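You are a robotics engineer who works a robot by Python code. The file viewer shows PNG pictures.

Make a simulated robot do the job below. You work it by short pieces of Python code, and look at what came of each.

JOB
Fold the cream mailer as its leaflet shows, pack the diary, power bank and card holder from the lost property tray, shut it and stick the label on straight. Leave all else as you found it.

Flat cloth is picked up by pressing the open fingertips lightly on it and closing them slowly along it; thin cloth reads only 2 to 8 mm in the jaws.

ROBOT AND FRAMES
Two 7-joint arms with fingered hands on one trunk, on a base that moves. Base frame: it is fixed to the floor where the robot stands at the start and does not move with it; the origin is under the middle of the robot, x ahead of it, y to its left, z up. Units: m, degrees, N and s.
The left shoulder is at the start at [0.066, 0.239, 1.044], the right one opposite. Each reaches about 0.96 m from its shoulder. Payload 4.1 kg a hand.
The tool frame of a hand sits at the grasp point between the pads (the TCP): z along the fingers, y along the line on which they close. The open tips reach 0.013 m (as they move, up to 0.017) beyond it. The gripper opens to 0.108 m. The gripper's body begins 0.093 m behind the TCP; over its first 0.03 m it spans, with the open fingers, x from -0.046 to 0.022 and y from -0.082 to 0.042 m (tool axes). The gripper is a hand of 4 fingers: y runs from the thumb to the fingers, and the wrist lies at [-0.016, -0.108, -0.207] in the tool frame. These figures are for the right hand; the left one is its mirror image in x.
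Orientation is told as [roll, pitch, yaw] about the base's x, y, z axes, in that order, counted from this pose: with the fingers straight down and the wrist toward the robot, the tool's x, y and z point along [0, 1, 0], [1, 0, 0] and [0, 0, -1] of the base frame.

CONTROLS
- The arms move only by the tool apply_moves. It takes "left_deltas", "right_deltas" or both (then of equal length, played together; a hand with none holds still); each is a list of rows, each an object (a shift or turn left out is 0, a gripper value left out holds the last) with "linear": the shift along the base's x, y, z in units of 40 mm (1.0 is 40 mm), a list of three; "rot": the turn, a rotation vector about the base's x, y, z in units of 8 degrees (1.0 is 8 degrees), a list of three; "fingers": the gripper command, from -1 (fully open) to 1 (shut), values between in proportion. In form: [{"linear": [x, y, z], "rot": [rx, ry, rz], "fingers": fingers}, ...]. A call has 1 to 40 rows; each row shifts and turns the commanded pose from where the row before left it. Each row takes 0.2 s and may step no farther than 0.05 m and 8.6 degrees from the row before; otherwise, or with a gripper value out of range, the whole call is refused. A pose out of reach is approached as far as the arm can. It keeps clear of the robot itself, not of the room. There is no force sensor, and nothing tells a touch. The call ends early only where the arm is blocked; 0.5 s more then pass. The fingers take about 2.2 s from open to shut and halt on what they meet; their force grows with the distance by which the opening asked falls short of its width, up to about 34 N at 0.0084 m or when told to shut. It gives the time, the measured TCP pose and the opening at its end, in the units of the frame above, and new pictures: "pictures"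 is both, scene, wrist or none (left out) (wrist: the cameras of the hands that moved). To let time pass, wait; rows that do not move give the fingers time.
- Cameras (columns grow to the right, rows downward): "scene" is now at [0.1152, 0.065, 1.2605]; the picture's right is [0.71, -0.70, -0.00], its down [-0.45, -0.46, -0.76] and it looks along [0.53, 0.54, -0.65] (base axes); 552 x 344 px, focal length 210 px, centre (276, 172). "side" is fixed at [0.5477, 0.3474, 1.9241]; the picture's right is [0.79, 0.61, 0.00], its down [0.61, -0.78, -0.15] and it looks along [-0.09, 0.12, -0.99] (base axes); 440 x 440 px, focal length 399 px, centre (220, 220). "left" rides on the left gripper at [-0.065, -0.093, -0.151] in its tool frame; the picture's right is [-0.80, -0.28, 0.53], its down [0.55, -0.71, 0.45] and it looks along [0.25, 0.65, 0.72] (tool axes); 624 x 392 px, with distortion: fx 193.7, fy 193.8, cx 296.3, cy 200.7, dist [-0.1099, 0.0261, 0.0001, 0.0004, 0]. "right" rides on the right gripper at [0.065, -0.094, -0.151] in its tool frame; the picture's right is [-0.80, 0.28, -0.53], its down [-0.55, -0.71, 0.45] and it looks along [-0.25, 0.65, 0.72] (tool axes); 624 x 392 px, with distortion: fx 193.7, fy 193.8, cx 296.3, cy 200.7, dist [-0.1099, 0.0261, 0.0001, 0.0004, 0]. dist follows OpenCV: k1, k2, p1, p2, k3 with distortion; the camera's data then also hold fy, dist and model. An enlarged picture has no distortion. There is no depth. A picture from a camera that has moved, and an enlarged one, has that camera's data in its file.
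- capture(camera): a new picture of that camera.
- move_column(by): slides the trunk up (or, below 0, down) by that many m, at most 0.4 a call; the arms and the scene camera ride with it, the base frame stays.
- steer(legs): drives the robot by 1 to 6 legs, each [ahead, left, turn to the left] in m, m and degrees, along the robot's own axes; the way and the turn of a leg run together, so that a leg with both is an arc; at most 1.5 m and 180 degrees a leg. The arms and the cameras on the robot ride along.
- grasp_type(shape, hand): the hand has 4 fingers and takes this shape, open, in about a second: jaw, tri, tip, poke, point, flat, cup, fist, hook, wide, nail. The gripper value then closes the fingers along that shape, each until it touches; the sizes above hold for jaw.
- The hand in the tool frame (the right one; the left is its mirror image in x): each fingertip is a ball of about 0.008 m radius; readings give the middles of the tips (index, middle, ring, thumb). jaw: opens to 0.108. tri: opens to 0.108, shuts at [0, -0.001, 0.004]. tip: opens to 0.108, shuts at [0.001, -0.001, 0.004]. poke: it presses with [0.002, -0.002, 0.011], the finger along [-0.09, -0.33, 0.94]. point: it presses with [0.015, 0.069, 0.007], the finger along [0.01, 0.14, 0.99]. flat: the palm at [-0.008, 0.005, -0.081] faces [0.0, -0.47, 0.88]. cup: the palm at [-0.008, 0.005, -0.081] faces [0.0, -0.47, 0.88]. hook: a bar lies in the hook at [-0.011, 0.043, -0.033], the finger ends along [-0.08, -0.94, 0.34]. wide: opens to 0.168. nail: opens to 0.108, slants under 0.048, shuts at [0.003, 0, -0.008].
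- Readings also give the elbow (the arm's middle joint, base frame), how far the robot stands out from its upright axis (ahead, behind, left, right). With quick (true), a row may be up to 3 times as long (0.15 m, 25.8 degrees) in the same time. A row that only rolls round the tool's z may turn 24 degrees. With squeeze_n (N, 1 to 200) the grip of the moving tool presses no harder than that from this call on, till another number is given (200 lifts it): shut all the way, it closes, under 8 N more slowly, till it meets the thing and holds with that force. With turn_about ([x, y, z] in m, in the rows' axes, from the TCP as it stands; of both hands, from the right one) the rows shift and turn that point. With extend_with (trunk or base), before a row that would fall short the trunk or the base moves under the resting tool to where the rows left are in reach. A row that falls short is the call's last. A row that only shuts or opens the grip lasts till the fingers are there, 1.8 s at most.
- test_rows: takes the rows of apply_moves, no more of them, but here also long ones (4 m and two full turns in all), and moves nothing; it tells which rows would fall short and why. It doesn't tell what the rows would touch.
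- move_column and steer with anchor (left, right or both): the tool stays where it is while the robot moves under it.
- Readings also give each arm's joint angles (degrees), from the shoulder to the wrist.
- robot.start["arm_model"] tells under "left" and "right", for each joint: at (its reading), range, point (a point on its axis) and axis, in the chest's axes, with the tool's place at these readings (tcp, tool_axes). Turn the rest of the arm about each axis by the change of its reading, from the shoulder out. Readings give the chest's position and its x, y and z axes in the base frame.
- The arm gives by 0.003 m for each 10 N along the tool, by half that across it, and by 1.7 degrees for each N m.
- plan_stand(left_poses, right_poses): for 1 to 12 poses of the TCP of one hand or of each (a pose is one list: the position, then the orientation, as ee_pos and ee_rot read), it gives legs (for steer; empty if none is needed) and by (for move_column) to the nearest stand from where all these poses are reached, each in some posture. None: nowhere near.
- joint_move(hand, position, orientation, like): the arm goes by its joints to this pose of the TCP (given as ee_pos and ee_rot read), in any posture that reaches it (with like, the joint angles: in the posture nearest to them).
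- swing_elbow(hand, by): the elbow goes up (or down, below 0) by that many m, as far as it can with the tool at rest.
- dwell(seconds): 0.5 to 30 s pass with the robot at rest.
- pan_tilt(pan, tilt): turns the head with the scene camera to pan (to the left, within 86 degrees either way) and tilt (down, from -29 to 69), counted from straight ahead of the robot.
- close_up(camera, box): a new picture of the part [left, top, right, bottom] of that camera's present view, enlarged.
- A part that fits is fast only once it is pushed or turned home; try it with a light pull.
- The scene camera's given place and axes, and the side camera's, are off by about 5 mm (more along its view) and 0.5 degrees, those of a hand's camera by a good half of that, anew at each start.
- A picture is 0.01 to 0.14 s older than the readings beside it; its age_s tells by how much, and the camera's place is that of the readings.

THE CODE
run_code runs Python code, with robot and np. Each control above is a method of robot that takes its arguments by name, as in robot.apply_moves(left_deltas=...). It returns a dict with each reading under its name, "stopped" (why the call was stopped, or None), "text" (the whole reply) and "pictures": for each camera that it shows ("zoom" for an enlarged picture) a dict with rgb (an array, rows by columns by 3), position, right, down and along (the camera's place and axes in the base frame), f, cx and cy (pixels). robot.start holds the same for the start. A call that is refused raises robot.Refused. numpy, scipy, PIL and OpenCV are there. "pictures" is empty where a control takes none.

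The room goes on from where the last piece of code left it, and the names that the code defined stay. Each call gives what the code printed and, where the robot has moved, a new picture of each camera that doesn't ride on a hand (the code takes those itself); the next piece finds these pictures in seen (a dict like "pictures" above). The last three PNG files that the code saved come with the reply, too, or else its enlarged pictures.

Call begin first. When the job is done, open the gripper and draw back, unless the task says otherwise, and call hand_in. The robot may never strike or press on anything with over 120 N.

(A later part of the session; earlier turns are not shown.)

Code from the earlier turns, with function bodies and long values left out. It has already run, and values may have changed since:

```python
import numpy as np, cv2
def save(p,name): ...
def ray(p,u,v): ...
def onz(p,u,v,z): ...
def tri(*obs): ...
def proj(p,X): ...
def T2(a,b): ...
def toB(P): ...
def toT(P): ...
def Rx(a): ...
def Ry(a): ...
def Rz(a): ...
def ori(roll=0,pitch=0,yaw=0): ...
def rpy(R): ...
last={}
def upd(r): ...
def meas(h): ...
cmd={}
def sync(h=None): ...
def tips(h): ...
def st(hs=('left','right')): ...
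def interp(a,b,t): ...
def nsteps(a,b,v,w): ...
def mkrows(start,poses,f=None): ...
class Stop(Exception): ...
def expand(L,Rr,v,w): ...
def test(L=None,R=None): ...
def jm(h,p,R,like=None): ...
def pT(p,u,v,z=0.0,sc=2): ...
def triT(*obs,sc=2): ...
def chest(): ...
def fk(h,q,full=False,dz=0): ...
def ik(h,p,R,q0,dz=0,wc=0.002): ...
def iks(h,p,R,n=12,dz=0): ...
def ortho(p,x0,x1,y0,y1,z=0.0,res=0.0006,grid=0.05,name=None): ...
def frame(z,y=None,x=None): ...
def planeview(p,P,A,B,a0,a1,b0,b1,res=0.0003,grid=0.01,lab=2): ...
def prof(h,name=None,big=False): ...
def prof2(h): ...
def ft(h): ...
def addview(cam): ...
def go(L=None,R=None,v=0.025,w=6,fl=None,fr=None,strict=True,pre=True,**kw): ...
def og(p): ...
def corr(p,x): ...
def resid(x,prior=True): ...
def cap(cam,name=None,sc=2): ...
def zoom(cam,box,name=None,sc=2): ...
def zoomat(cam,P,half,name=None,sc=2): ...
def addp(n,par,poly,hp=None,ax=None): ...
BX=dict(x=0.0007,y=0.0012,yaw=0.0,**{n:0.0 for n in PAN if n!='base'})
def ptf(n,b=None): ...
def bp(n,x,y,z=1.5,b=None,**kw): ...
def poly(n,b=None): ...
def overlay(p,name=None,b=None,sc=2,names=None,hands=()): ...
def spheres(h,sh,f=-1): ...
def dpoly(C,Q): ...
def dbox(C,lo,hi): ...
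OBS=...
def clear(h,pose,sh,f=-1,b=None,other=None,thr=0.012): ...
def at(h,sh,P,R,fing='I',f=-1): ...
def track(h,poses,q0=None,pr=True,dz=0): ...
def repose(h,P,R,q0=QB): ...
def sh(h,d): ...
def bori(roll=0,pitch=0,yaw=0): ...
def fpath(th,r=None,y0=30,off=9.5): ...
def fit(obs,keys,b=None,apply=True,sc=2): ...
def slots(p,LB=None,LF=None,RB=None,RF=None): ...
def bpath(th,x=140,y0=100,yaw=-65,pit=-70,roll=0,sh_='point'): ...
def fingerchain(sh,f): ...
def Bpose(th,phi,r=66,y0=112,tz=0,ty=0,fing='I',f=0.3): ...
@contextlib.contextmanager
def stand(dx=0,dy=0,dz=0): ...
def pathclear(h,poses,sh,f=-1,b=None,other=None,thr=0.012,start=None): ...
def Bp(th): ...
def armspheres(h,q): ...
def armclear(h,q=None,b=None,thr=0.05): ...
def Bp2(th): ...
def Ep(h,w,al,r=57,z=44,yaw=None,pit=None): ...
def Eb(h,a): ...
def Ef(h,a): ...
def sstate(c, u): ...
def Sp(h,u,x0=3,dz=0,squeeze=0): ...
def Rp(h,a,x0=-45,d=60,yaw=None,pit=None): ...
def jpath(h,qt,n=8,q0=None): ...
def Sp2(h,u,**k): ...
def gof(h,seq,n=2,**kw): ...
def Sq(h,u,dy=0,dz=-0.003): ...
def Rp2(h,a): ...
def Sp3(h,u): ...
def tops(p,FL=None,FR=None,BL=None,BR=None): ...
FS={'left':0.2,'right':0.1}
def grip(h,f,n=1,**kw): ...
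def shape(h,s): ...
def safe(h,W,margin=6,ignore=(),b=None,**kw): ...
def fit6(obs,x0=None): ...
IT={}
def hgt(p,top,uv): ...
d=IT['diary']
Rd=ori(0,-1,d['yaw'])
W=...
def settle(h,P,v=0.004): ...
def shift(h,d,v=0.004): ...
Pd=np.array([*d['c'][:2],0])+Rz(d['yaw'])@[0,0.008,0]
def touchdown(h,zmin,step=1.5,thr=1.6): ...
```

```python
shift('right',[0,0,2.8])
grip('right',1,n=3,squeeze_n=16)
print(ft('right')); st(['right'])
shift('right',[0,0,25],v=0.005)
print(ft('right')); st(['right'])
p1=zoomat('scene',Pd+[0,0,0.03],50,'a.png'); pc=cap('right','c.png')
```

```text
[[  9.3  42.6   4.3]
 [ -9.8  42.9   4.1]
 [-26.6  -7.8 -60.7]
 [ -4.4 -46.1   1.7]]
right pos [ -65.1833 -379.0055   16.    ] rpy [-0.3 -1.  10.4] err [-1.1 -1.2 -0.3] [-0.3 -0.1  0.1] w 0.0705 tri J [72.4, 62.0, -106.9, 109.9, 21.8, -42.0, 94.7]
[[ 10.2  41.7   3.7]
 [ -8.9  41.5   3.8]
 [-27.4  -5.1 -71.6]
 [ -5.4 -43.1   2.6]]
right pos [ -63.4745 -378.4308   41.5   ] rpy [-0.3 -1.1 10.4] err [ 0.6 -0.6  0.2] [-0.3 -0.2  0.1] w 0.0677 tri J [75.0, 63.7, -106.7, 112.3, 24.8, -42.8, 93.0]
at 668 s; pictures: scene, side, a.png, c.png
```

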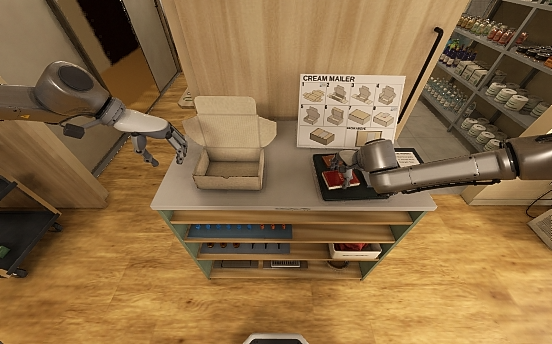

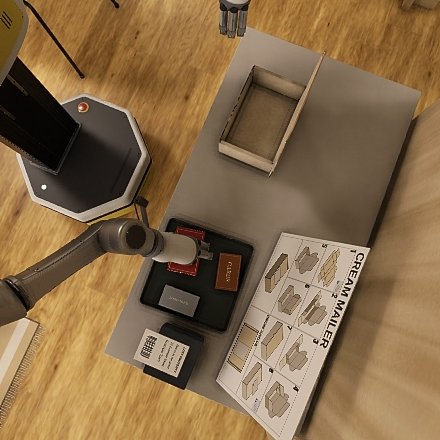

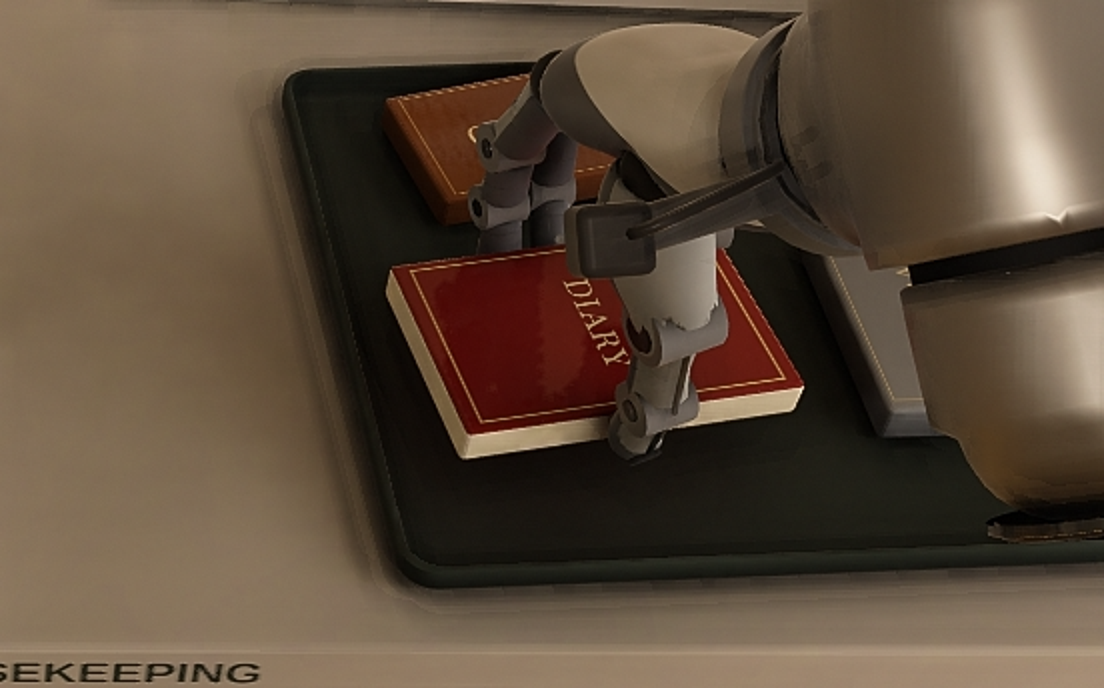

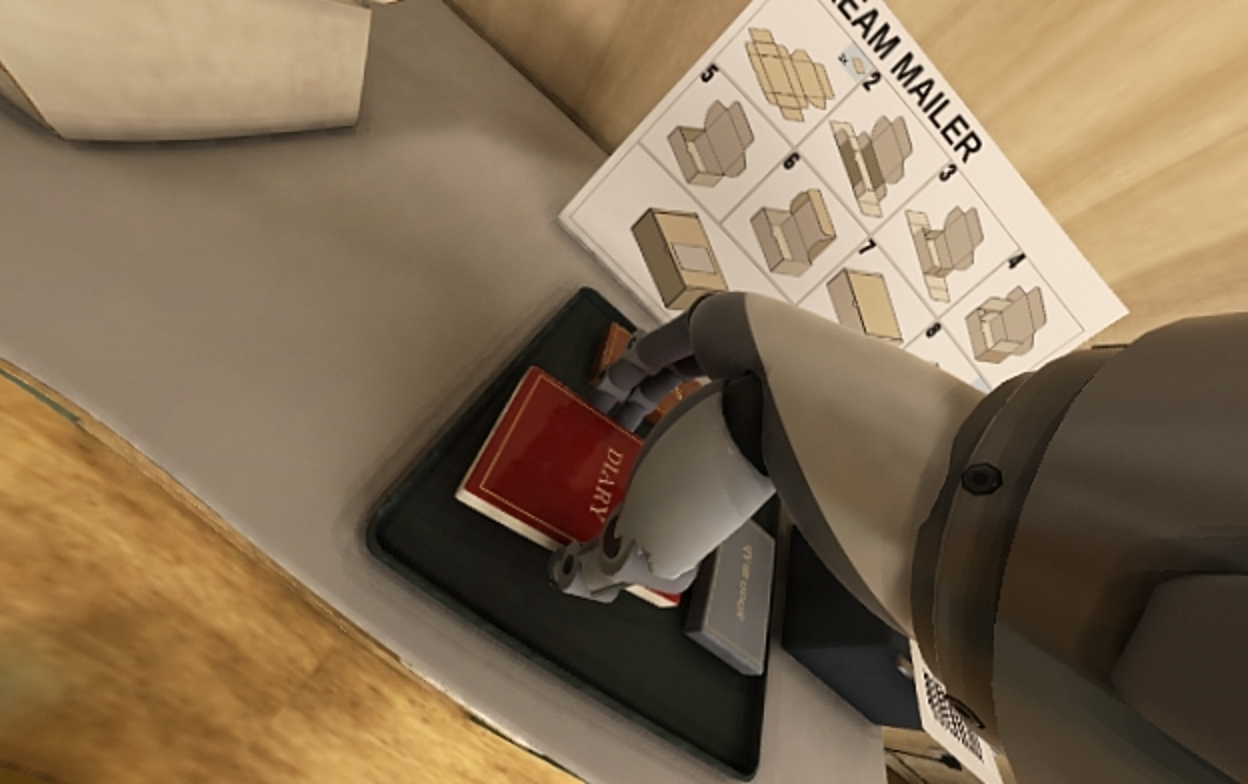

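```python
FS['right']=-0.4
safe('right',[(Pd+[0,0,0.125],Rd)],v=0.012)
safe('right',[(bp('base',-40,-200,125),bori(0,-1,55)),(bp('base',-30,0,125),bori(0,-1,85)),(bp('base',-11,0,110),bori(0,-1,90))],v=0.018,w=4)
print(ft('right')); st(['right']); print(armclear('right'))
p3=zoomat('side',bp('base',0,0,60),65); overlay(p3,'b.png'); p1=zoomat('scene',bp('base',0,-30,100),100); overlay(p1,'a.png')
```

```text
[[ 10.2  41.7   3.7]
 [ -8.9  41.5   3.8]
 [-27.4  -5.1 -71.6]
 [ -5.7 -42.5   3.2]]
right pos [-20.6231  20.6867 109.9   ] rpy [ 0.1 -0.9 89. ] err [ 3.7 -2.1 -0.1] [-0.1  0.1 -0.1] w 0.0672 tri J [106.5, 6.3, -145.8, 55.2, 36.1, 40.2, 81.5]
{'tuck': (19, 30)}
at 677 s; pictures: scene, side, b.png, a.png
```

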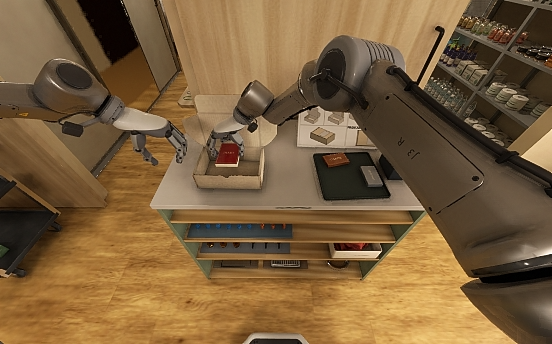

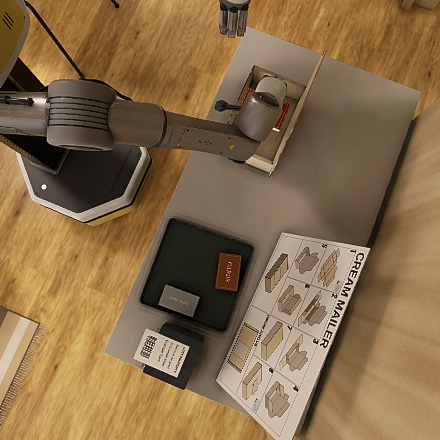

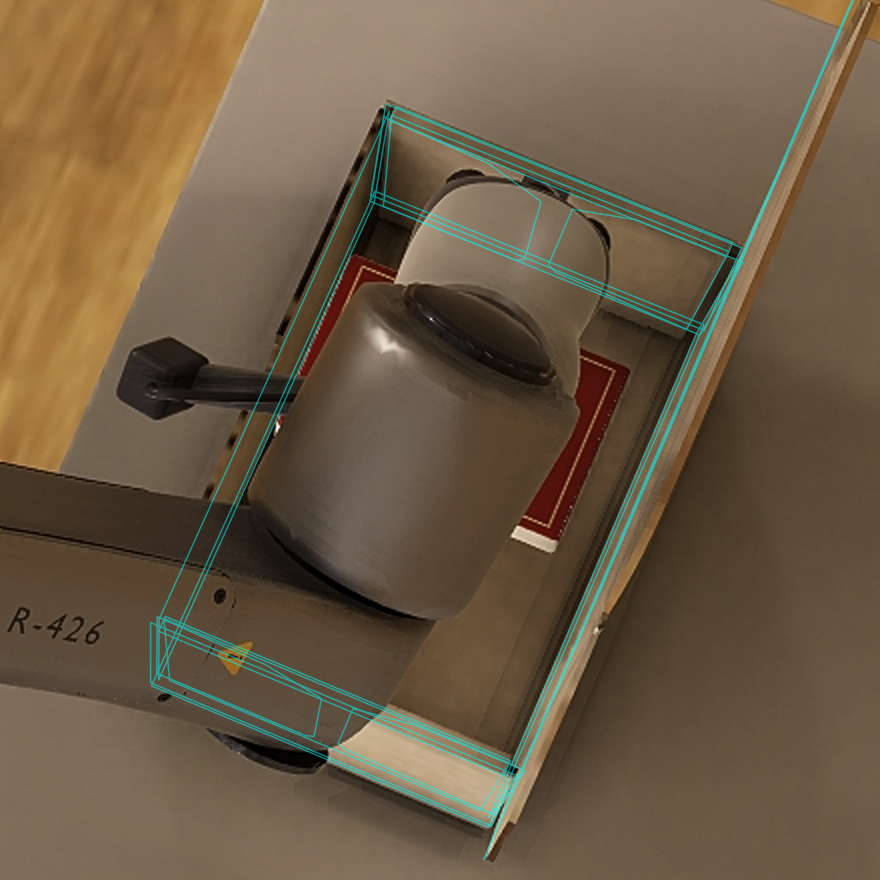

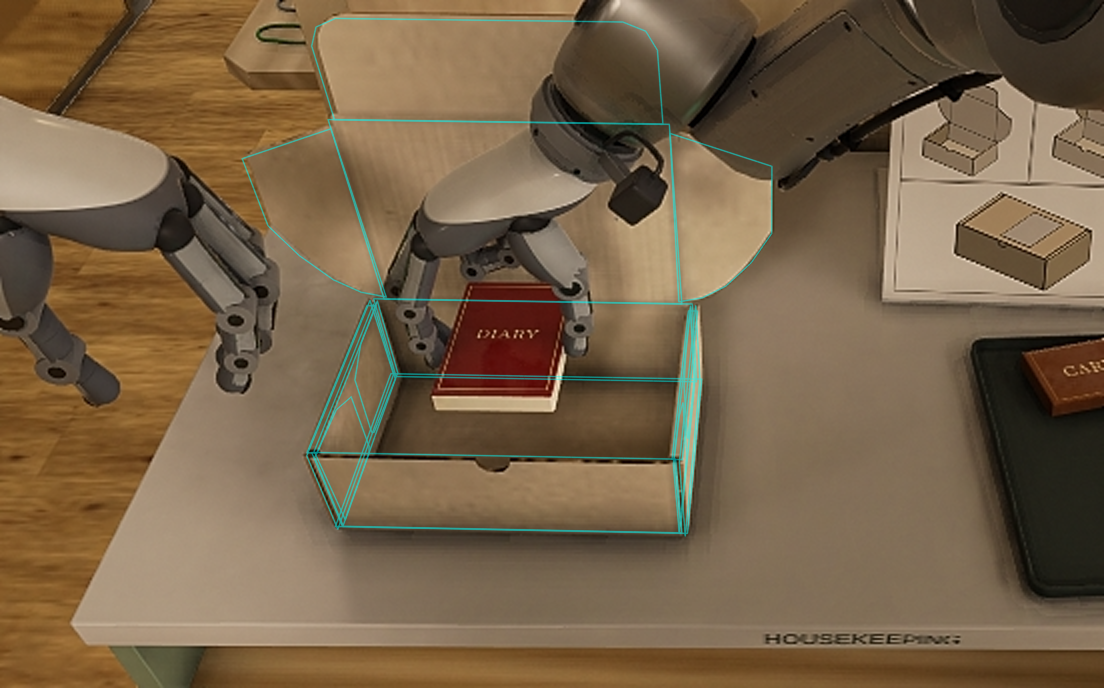

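```python
safe('right',[(bp('base',-8,0,100),bori(0,-1,90)),(bp('base',-8,0,24),bori(0,-1,90))],v=0.010)
print(armclear('right'))
shift('right',[0,0,-5])
touchdown('right',13,thr=1.2)
grip('right',-0.72,n=2)
print(ft('right'))
safe('right',[(bp('base',-8,0,60),bori(0,-1,90)),(bp('base',-15,0,125),bori(0,-1,90))],v=0.012,ignore=('base','table'))
safe('right',[(bp('base',-40,-220,135),bori(0,-1,50))])
st(['right'])
p3=zoomat('side',bp('base',0,0,60),65); overlay(p3,'b.png'); p1=zoomat('scene',bp('base',0,-30,100),100); overlay(p1,'a.png')
```

```text
{'lid': (19, 17), 'tuck': (19, 17), 'dR': (19, 19)}
cmd 17.5 meas 17.0
cmd 16.0 meas 16.3
cmd 14.5 meas 15.5
cmd 13.0 meas 15.4
[[  9.2  44.7   5.1]
 [ -8.7  46.8   4.1]
 [-26.4  -7.1 -63.4]
 [ -4.6 -44.7   3.9]]
right pos [ -55.4983 -198.3924  134.8   ] rpy [ 0.  -0.9 49.2] err [ 1.2 -1.7 -0.2] [-0.1  0.1  0.1] w 0.0931 tri J [109.0, 43.3, -135.9, 98.2, -4.6, -0.7, 124.2]
at 691 s; pictures: scene, side, b.png, a.png
```

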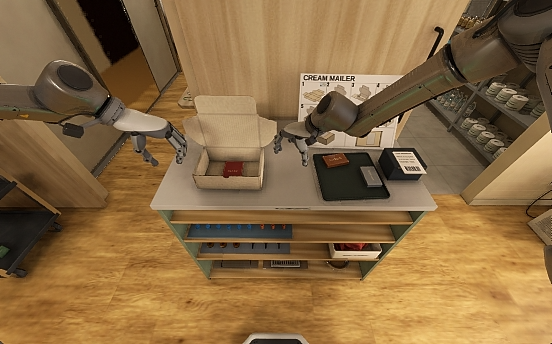

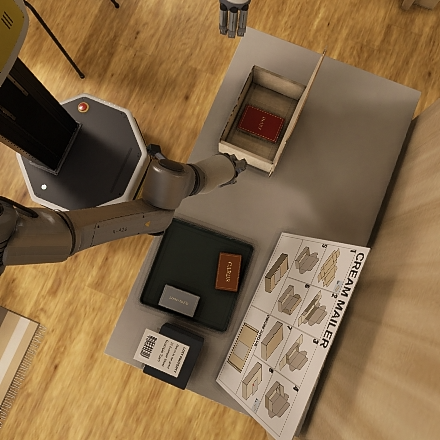

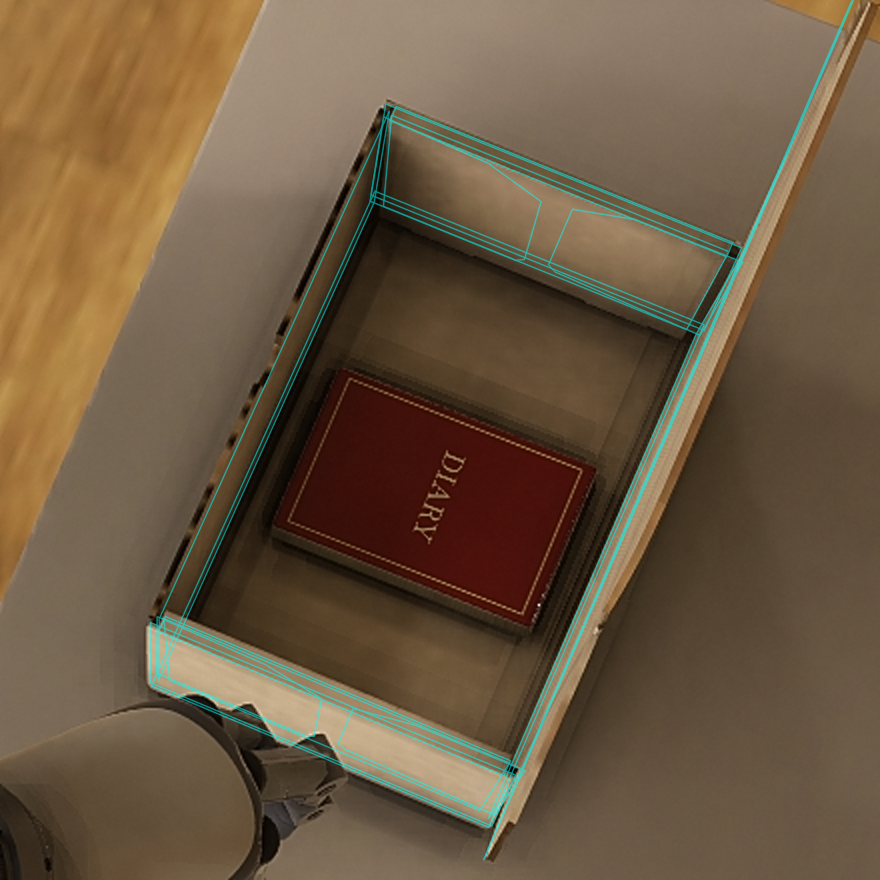

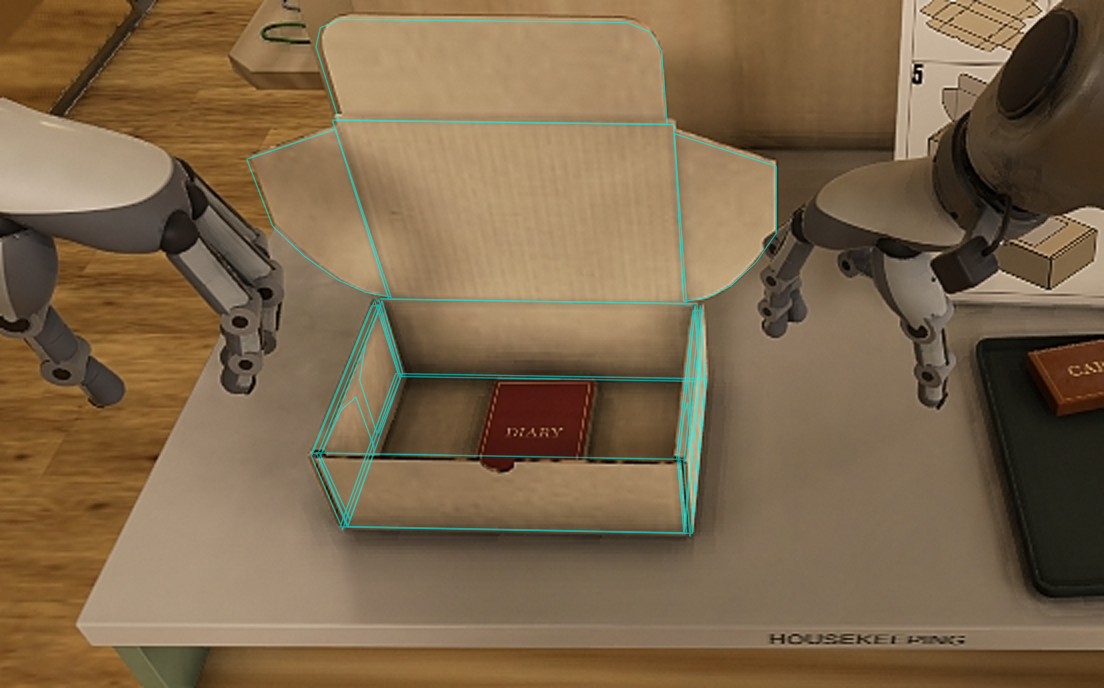

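```python
grip('right',-1,n=2)
d=IT['bank']; Rd=ori(0,-1,d['yaw'])
Pd=np.array([*d['c'][:2],0])+Rz(d['yaw'])@[0,0.003,0]
safe('right',[(Pd+[0,0.06,0.13],Rd),(Pd+[0,0,0.09],Rd),(Pd+[0,0,0.040],Rd)])
settle('right',(Pd,Rd)); print(armclear('right')); print(ft('right'))
shift('right',[0,0,-19])
touchdown('right',15,thr=1.2)
st(['right'])
p3=zoomat('side',Pd+[0,0,0.02],50,'b.png'); p1=zoomat('scene',Pd+[0,0,0.03],50,'a.png'); pc=cap('right','c.png')
```

```text
{}
[[ 10.1  60.7   4.4]
 [ -8.8  62.1   4. ]
 [-26.6  -6.8 -60.3]
 [ -7.2 -61.    2. ]]
cmd 19.5 meas 28.6
right pos [ -28.6493 -506.94     28.6   ] rpy [-0.3 -2.9  2.7] err [ 2.7 -0.8  9.1] [-0.2 -1.9 -0.1] w 0.102 tri J [80.0, 68.7, -121.4, 99.3, 16.2, -26.4, 106.3]
at 704 s; pictures: scene, side, b.png, a.png, c.png
```

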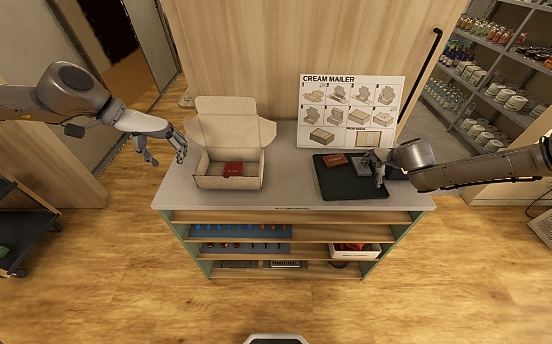

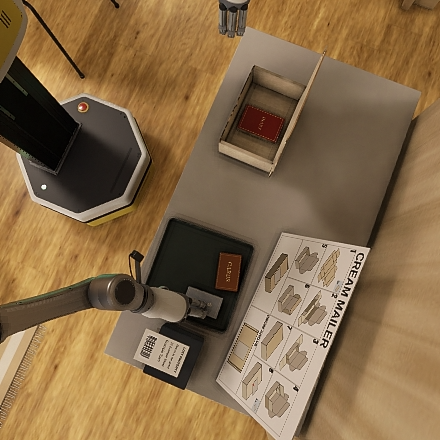

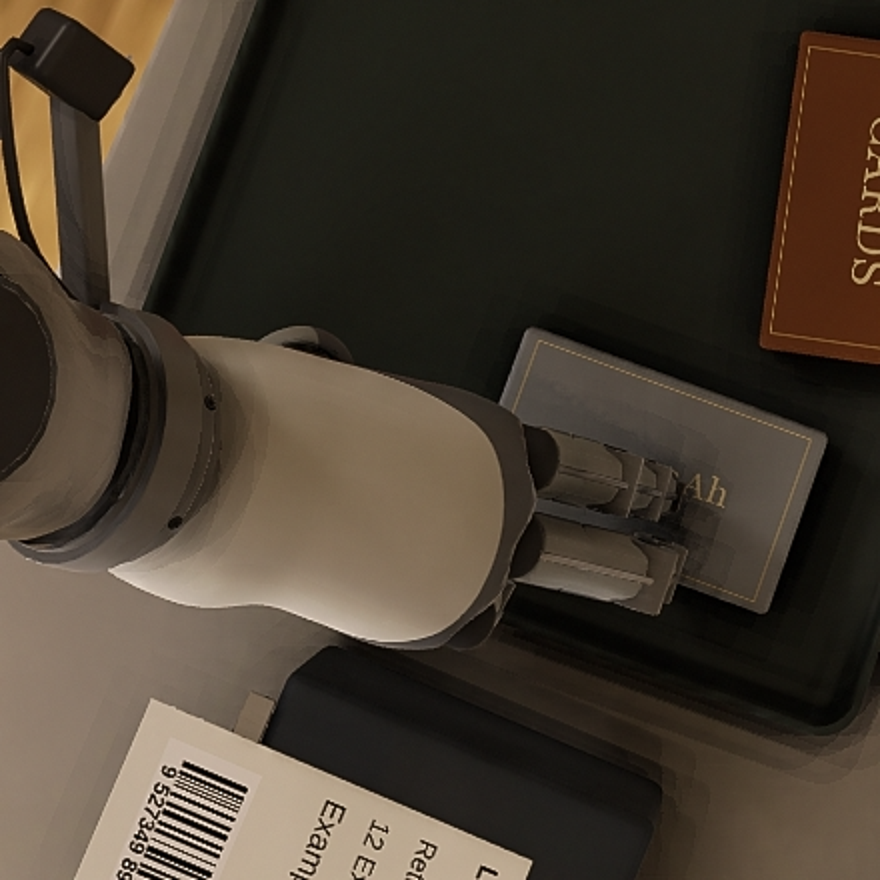

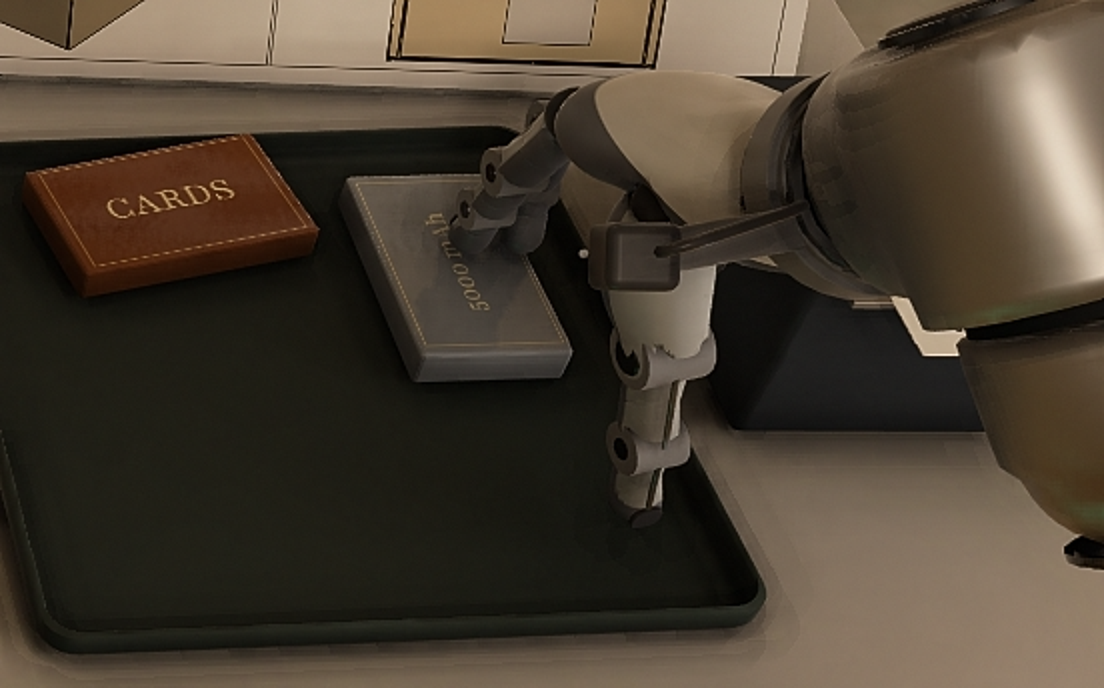

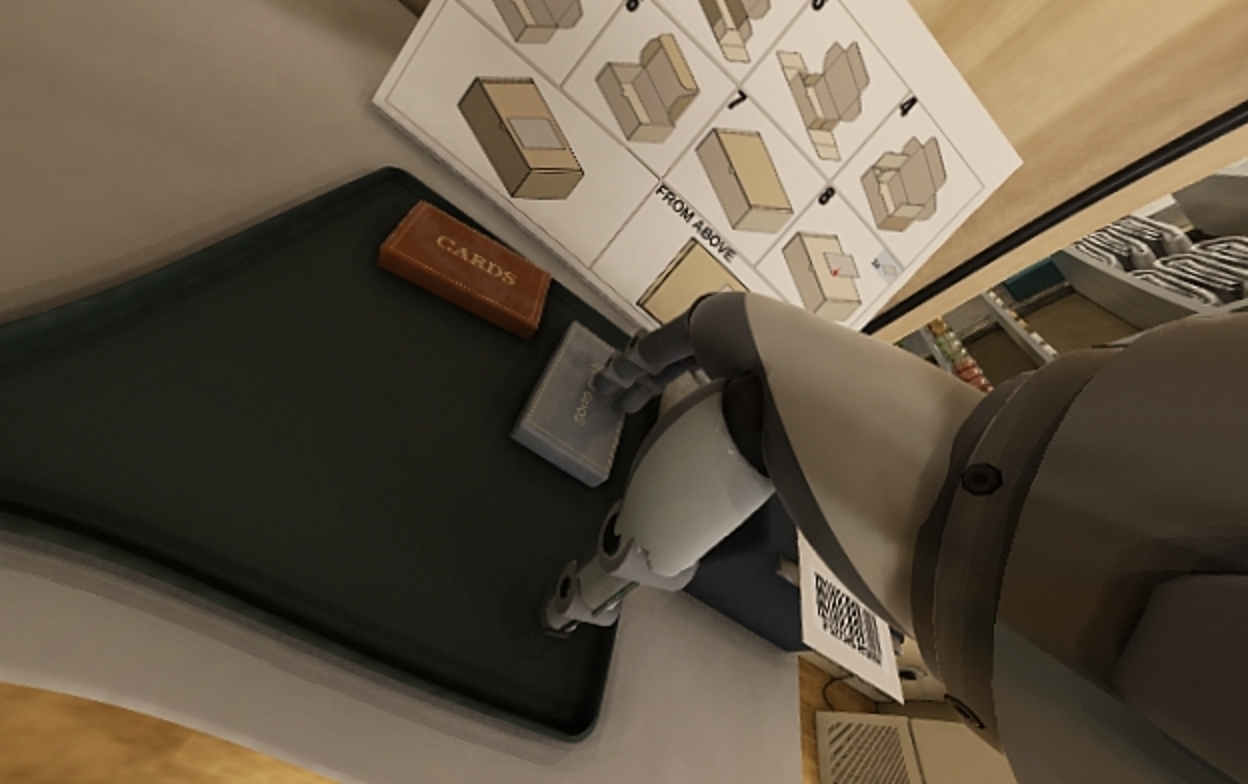

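```python
shift('right',[0,0,25],v=0.006)
safe('right',[(Pd+[-0.02,0.03,0.12],Rd),(np.array([-0.09,-0.24,0.15]),ori(0,-1,10))])
st(['right'])
ps=zoomat('side',[-0.02,-0.45,0.02],75,'b.png'); p1=zoomat('scene',[-0.02,-0.45,0.02],70,'a.png')
```

```text
right pos [ -88.9502 -240.2223  150.2   ] rpy [-0.4 -0.9 10.2] err [ 1.  -0.2  0.2] [-0.4  0.   0.2] w 0.1026 tri J [99.9, 52.6, -115.1, 123.0, 39.1, -53.3, 106.2]
at 708 s; pictures: scene, side, b.png, a.png
```

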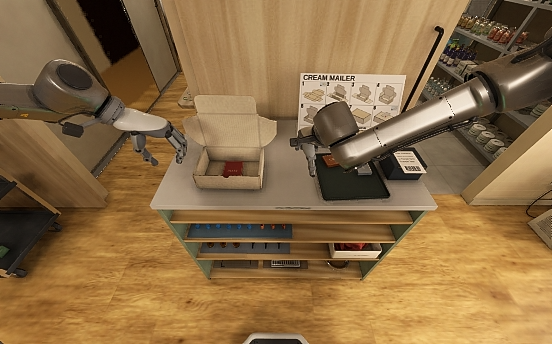

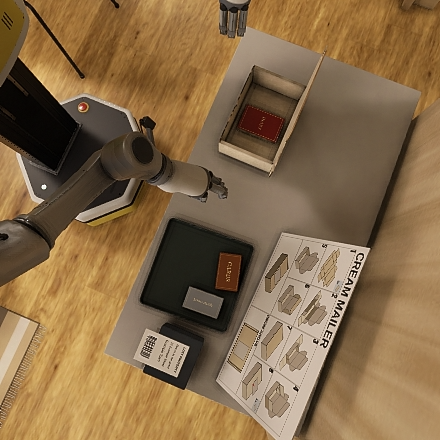

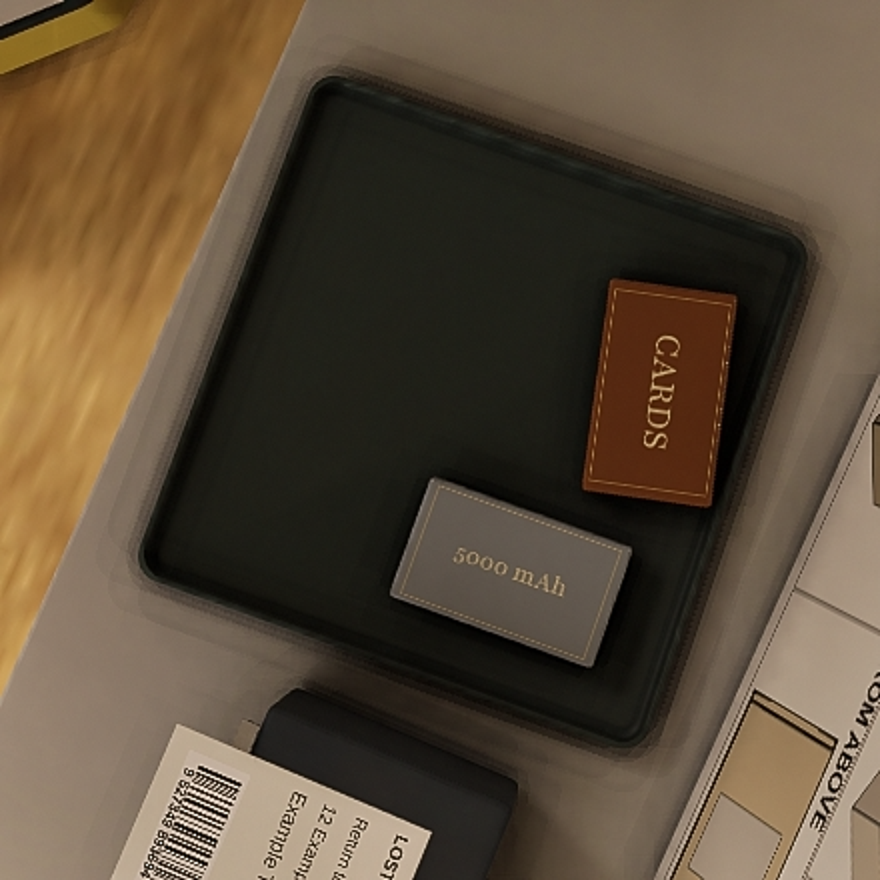

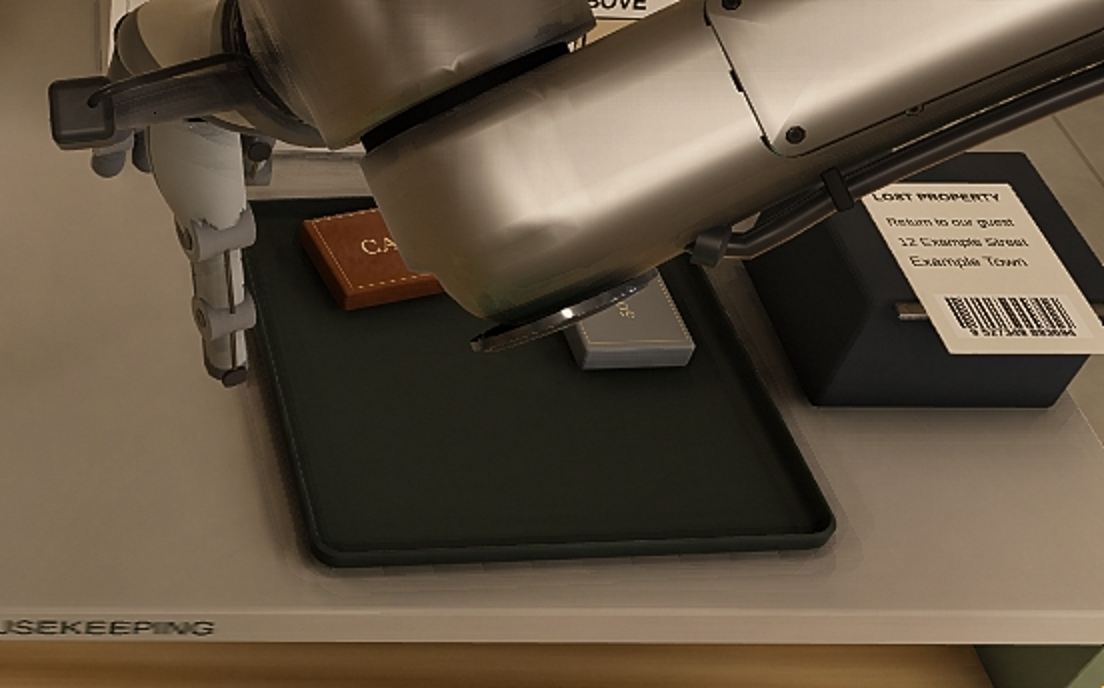

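```python
def rect(Q):
    Q=np.array(Q); c=Q.mean(0); ex=(Q[1]-Q[0]+Q[2]-Q[3])/2; ey_=(Q[0]-Q[3]+Q[1]-Q[2])/2
    return dict(c=c,dx=np.linalg.norm(ex),dy=np.linalg.norm(ey_),yaw=(np.degrees(np.arctan2(ex[1],ex[0]))+np.degrees(np.arctan2(-ey_[0],ey_[1])))/2)
IT['bank']=rect([pT(ps,u,v,0.017) for u,v in [(432,477),(633,547),(592,667),(390,595)]]); print(IT['bank'])
print([pT(ps,u,v,0.011)*1000 for u,v in [(660,680),(520,695)]])
d=IT['bank']; Rd=ori(0,-1,d['yaw'])
Pd=np.array([*d['c'][:2],0])+Rz(d['yaw'])@[0,0.003,0]
safe('right',[(Pd+[0,0.05,0.13],Rd),(Pd+[0,0,0.09],Rd),(Pd+[0,0,0.040],Rd)])
settle('right',(Pd,Rd)); print(armclear('right')); st(['right'])
p3=zoomat('side',Pd+[0,0,0.02],50,'b.png'); p1=zoomat('scene',Pd+[0,0,0.03],50,'a.png'); pc=cap('right','c.png')
```

```text
{'c': array([ 0.0296, -0.4907,  0.017 ]), 'dx': np.float64(0.0944509897109334), 'dy': np.float64(0.05466678354952942), 'yaw': np.float64(3.466120273827232)}
[array([ 108.4135, -509.3241,   11.    ]), array([  53.8301, -539.0265,   11.    ])]
{}
right pos [  30.1519 -488.6257   37.8   ] rpy [-0.1 -0.7  3.5] err [ 0.7 -0.9 -2.2] [-0.1  0.3  0. ] w 0.1026 tri J [81.6, 61.8, -117.8, 90.8, 36.2, -24.5, 89.6]
at 712 s; pictures: scene, side, b.png, a.png, c.png
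```

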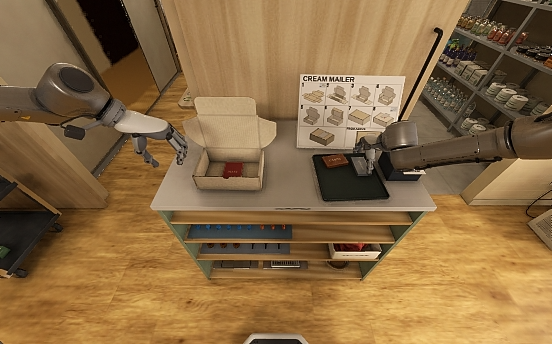

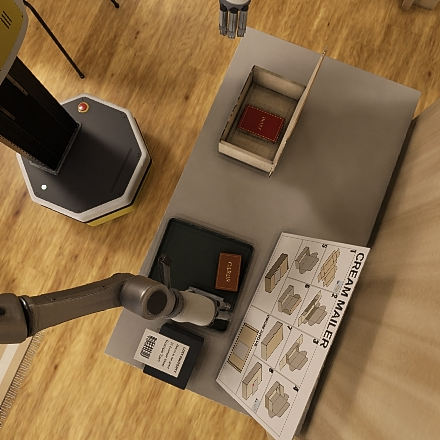

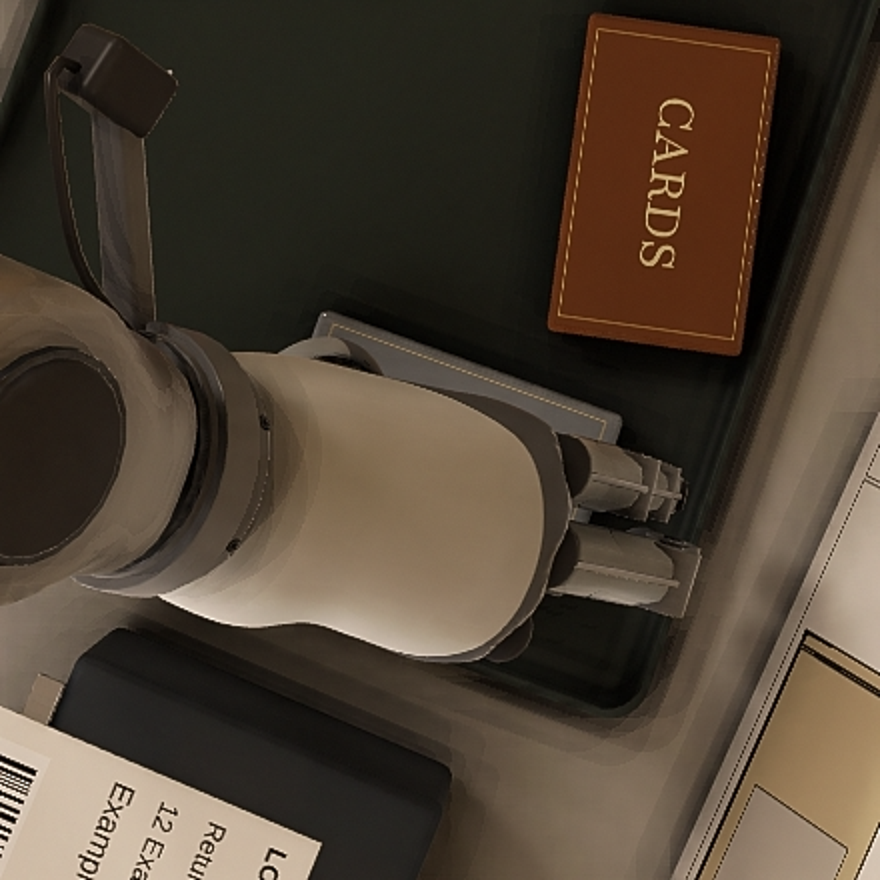

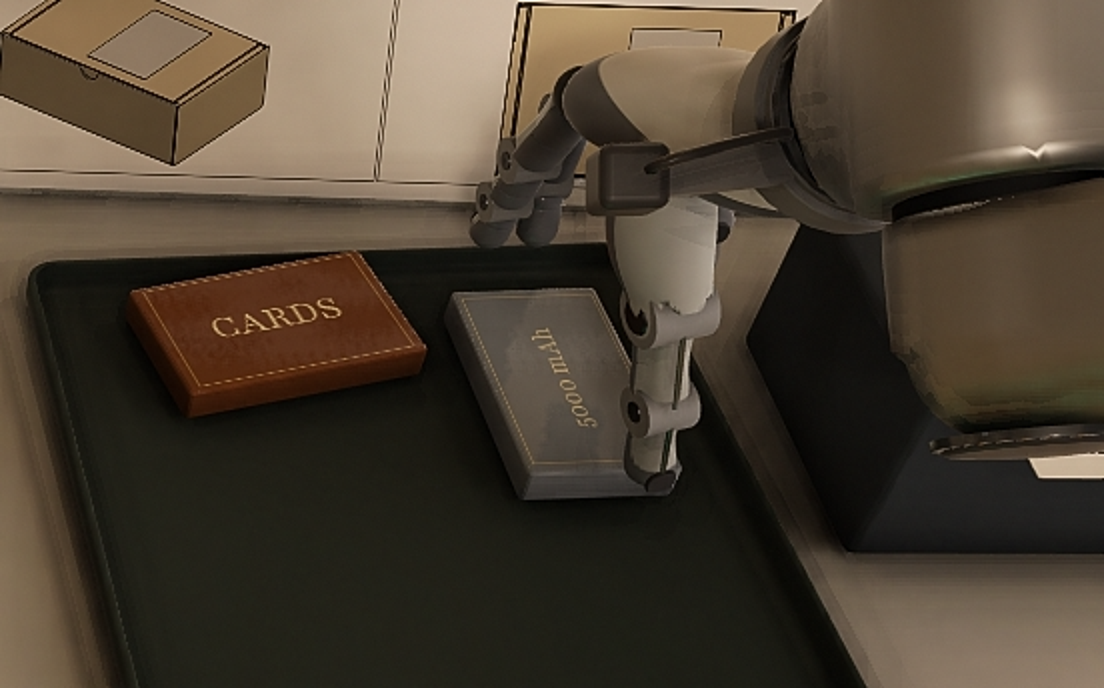

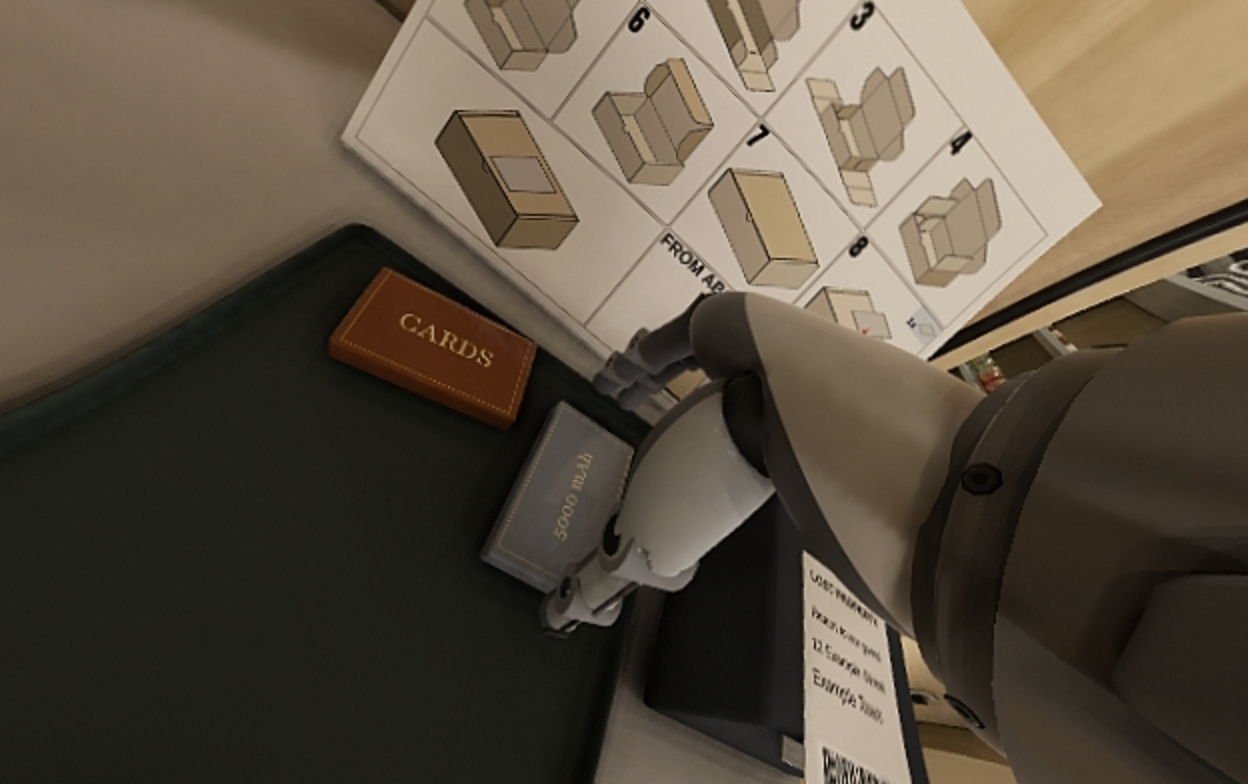

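```python
shift('right',[-1,0,-11]); st(['right'])
touchdown('right',14,step=2.5,thr=1.2)
st(['right'])
p1=zoomat('scene',Pd+[0,0,0.03],50,'a.png'); pc=cap('right','c.png')
```

```text
right pos [  30.0109 -488.3805   28.    ] rpy [-0.  -0.7  3.5] err [ 1.6 -0.7 -1. ] [-0.   0.3  0. ] w 0.1026 tri J [79.9, 61.4, -116.8, 89.8, 34.9, -24.5, 90.2]
cmd 26.5 meas 26.0
cmd 24.0 meas 23.0
cmd 21.5 meas 21.0
cmd 19.0 meas 17.8
cmd 16.5 meas 14.6
cmd 14.0 meas 15.2
cmd 11.5 meas 13.2
right pos [  30.5825 -488.949    13.2   ] rpy [-0.2 -1.4  3.7] err [ 2.2 -1.2  1.7] [-0.2 -0.4  0.2] w 0.1019 tri J [77.0, 60.6, -114.8, 88.0, 32.3, -24.3, 90.9]
at 717 s; pictures: scene, side, a.png, c.png
```

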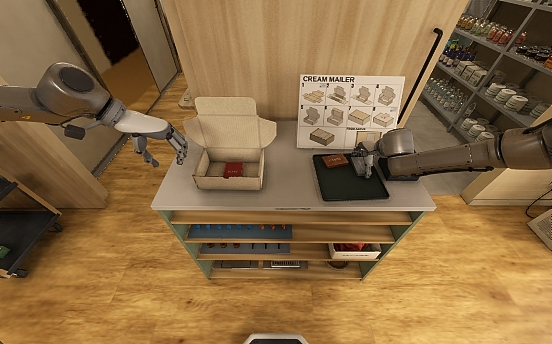

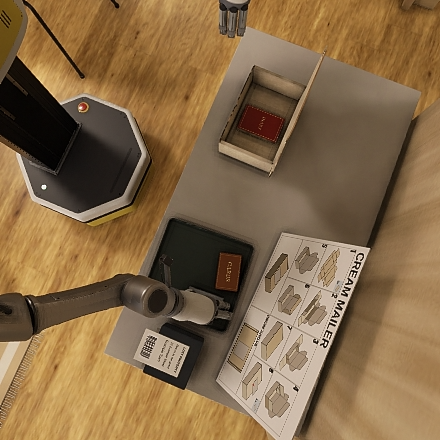

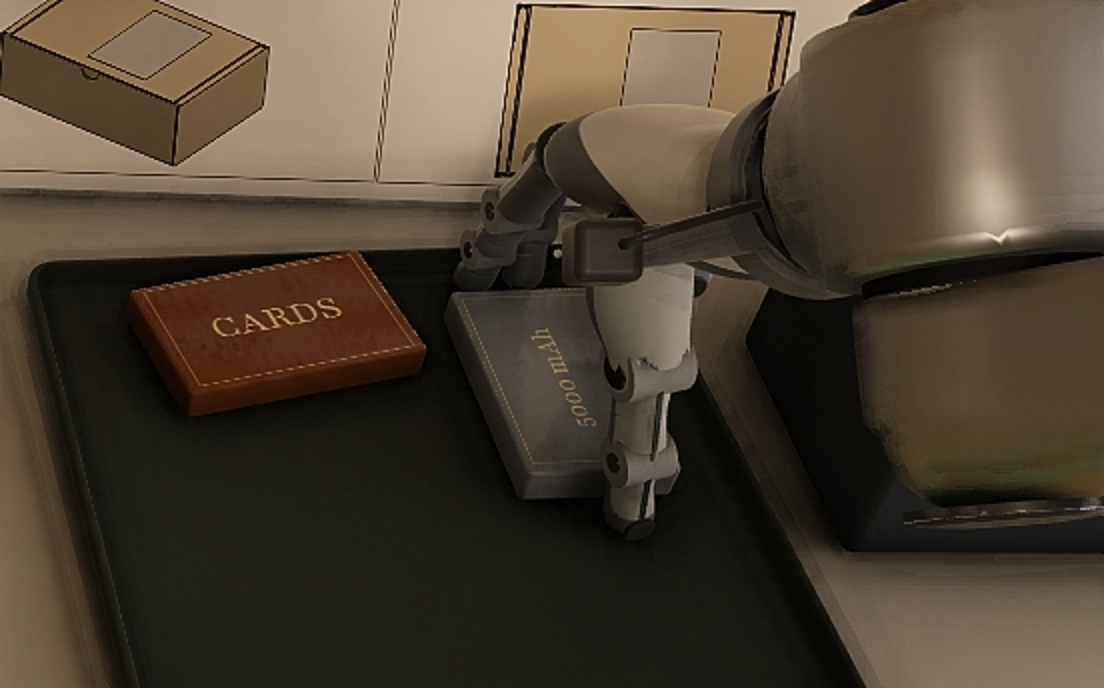

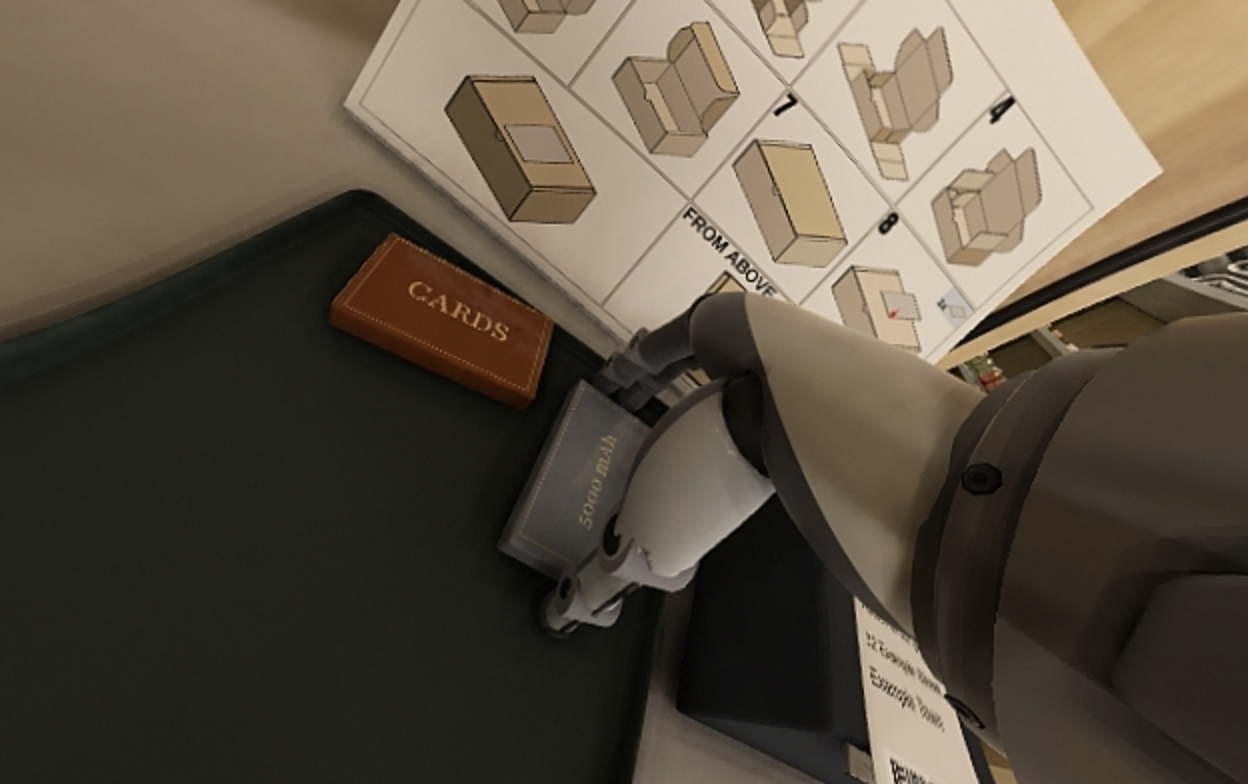

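```python
shift('right',[-1,0,4.3])
grip('right',1,n=3,squeeze_n=18)
print(ft('right')); st(['right'])
shift('right',[0,0,22],v=0.005)
print(ft('right')); st(['right'])
p1=zoomat('scene',Pd+[0,0,0.03],50,'a.png'); pc=cap('right','c.png')
```

```text
[[ 10.3  54.4   4.8]
 [ -8.1  53.9   4.2]
 [-26.7  -7.1 -62.8]
 [ -5.7 -51.5   2.9]]
right pos [  27.4961 -489.2556   16.8   ] rpy [-0.1 -0.9  3.7] err [ 0.1 -1.5  1. ] [-0.1  0.1  0.2] w 0.0919 tri J [77.7, 60.8, -115.4, 88.7, 33.4, -24.4, 90.5]
[[ 10.8  53.5   3.4]
 [ -9.3  52.8   3.6]
 [-27.1  -3.9 -70.9]
 [ -5.7 -51.5   2.9]]
right pos [  27.4593 -488.6242   36.9   ] rpy [ 0.  -0.9  3.7] err [ 0.  -0.9 -0.9] [-0.   0.1  0.2] w 0.0909 tri J [80.7, 62.3, -116.4, 91.2, 36.2, -25.2, 88.8]
at 722 s; pictures: scene, side, a.png, c.png
```

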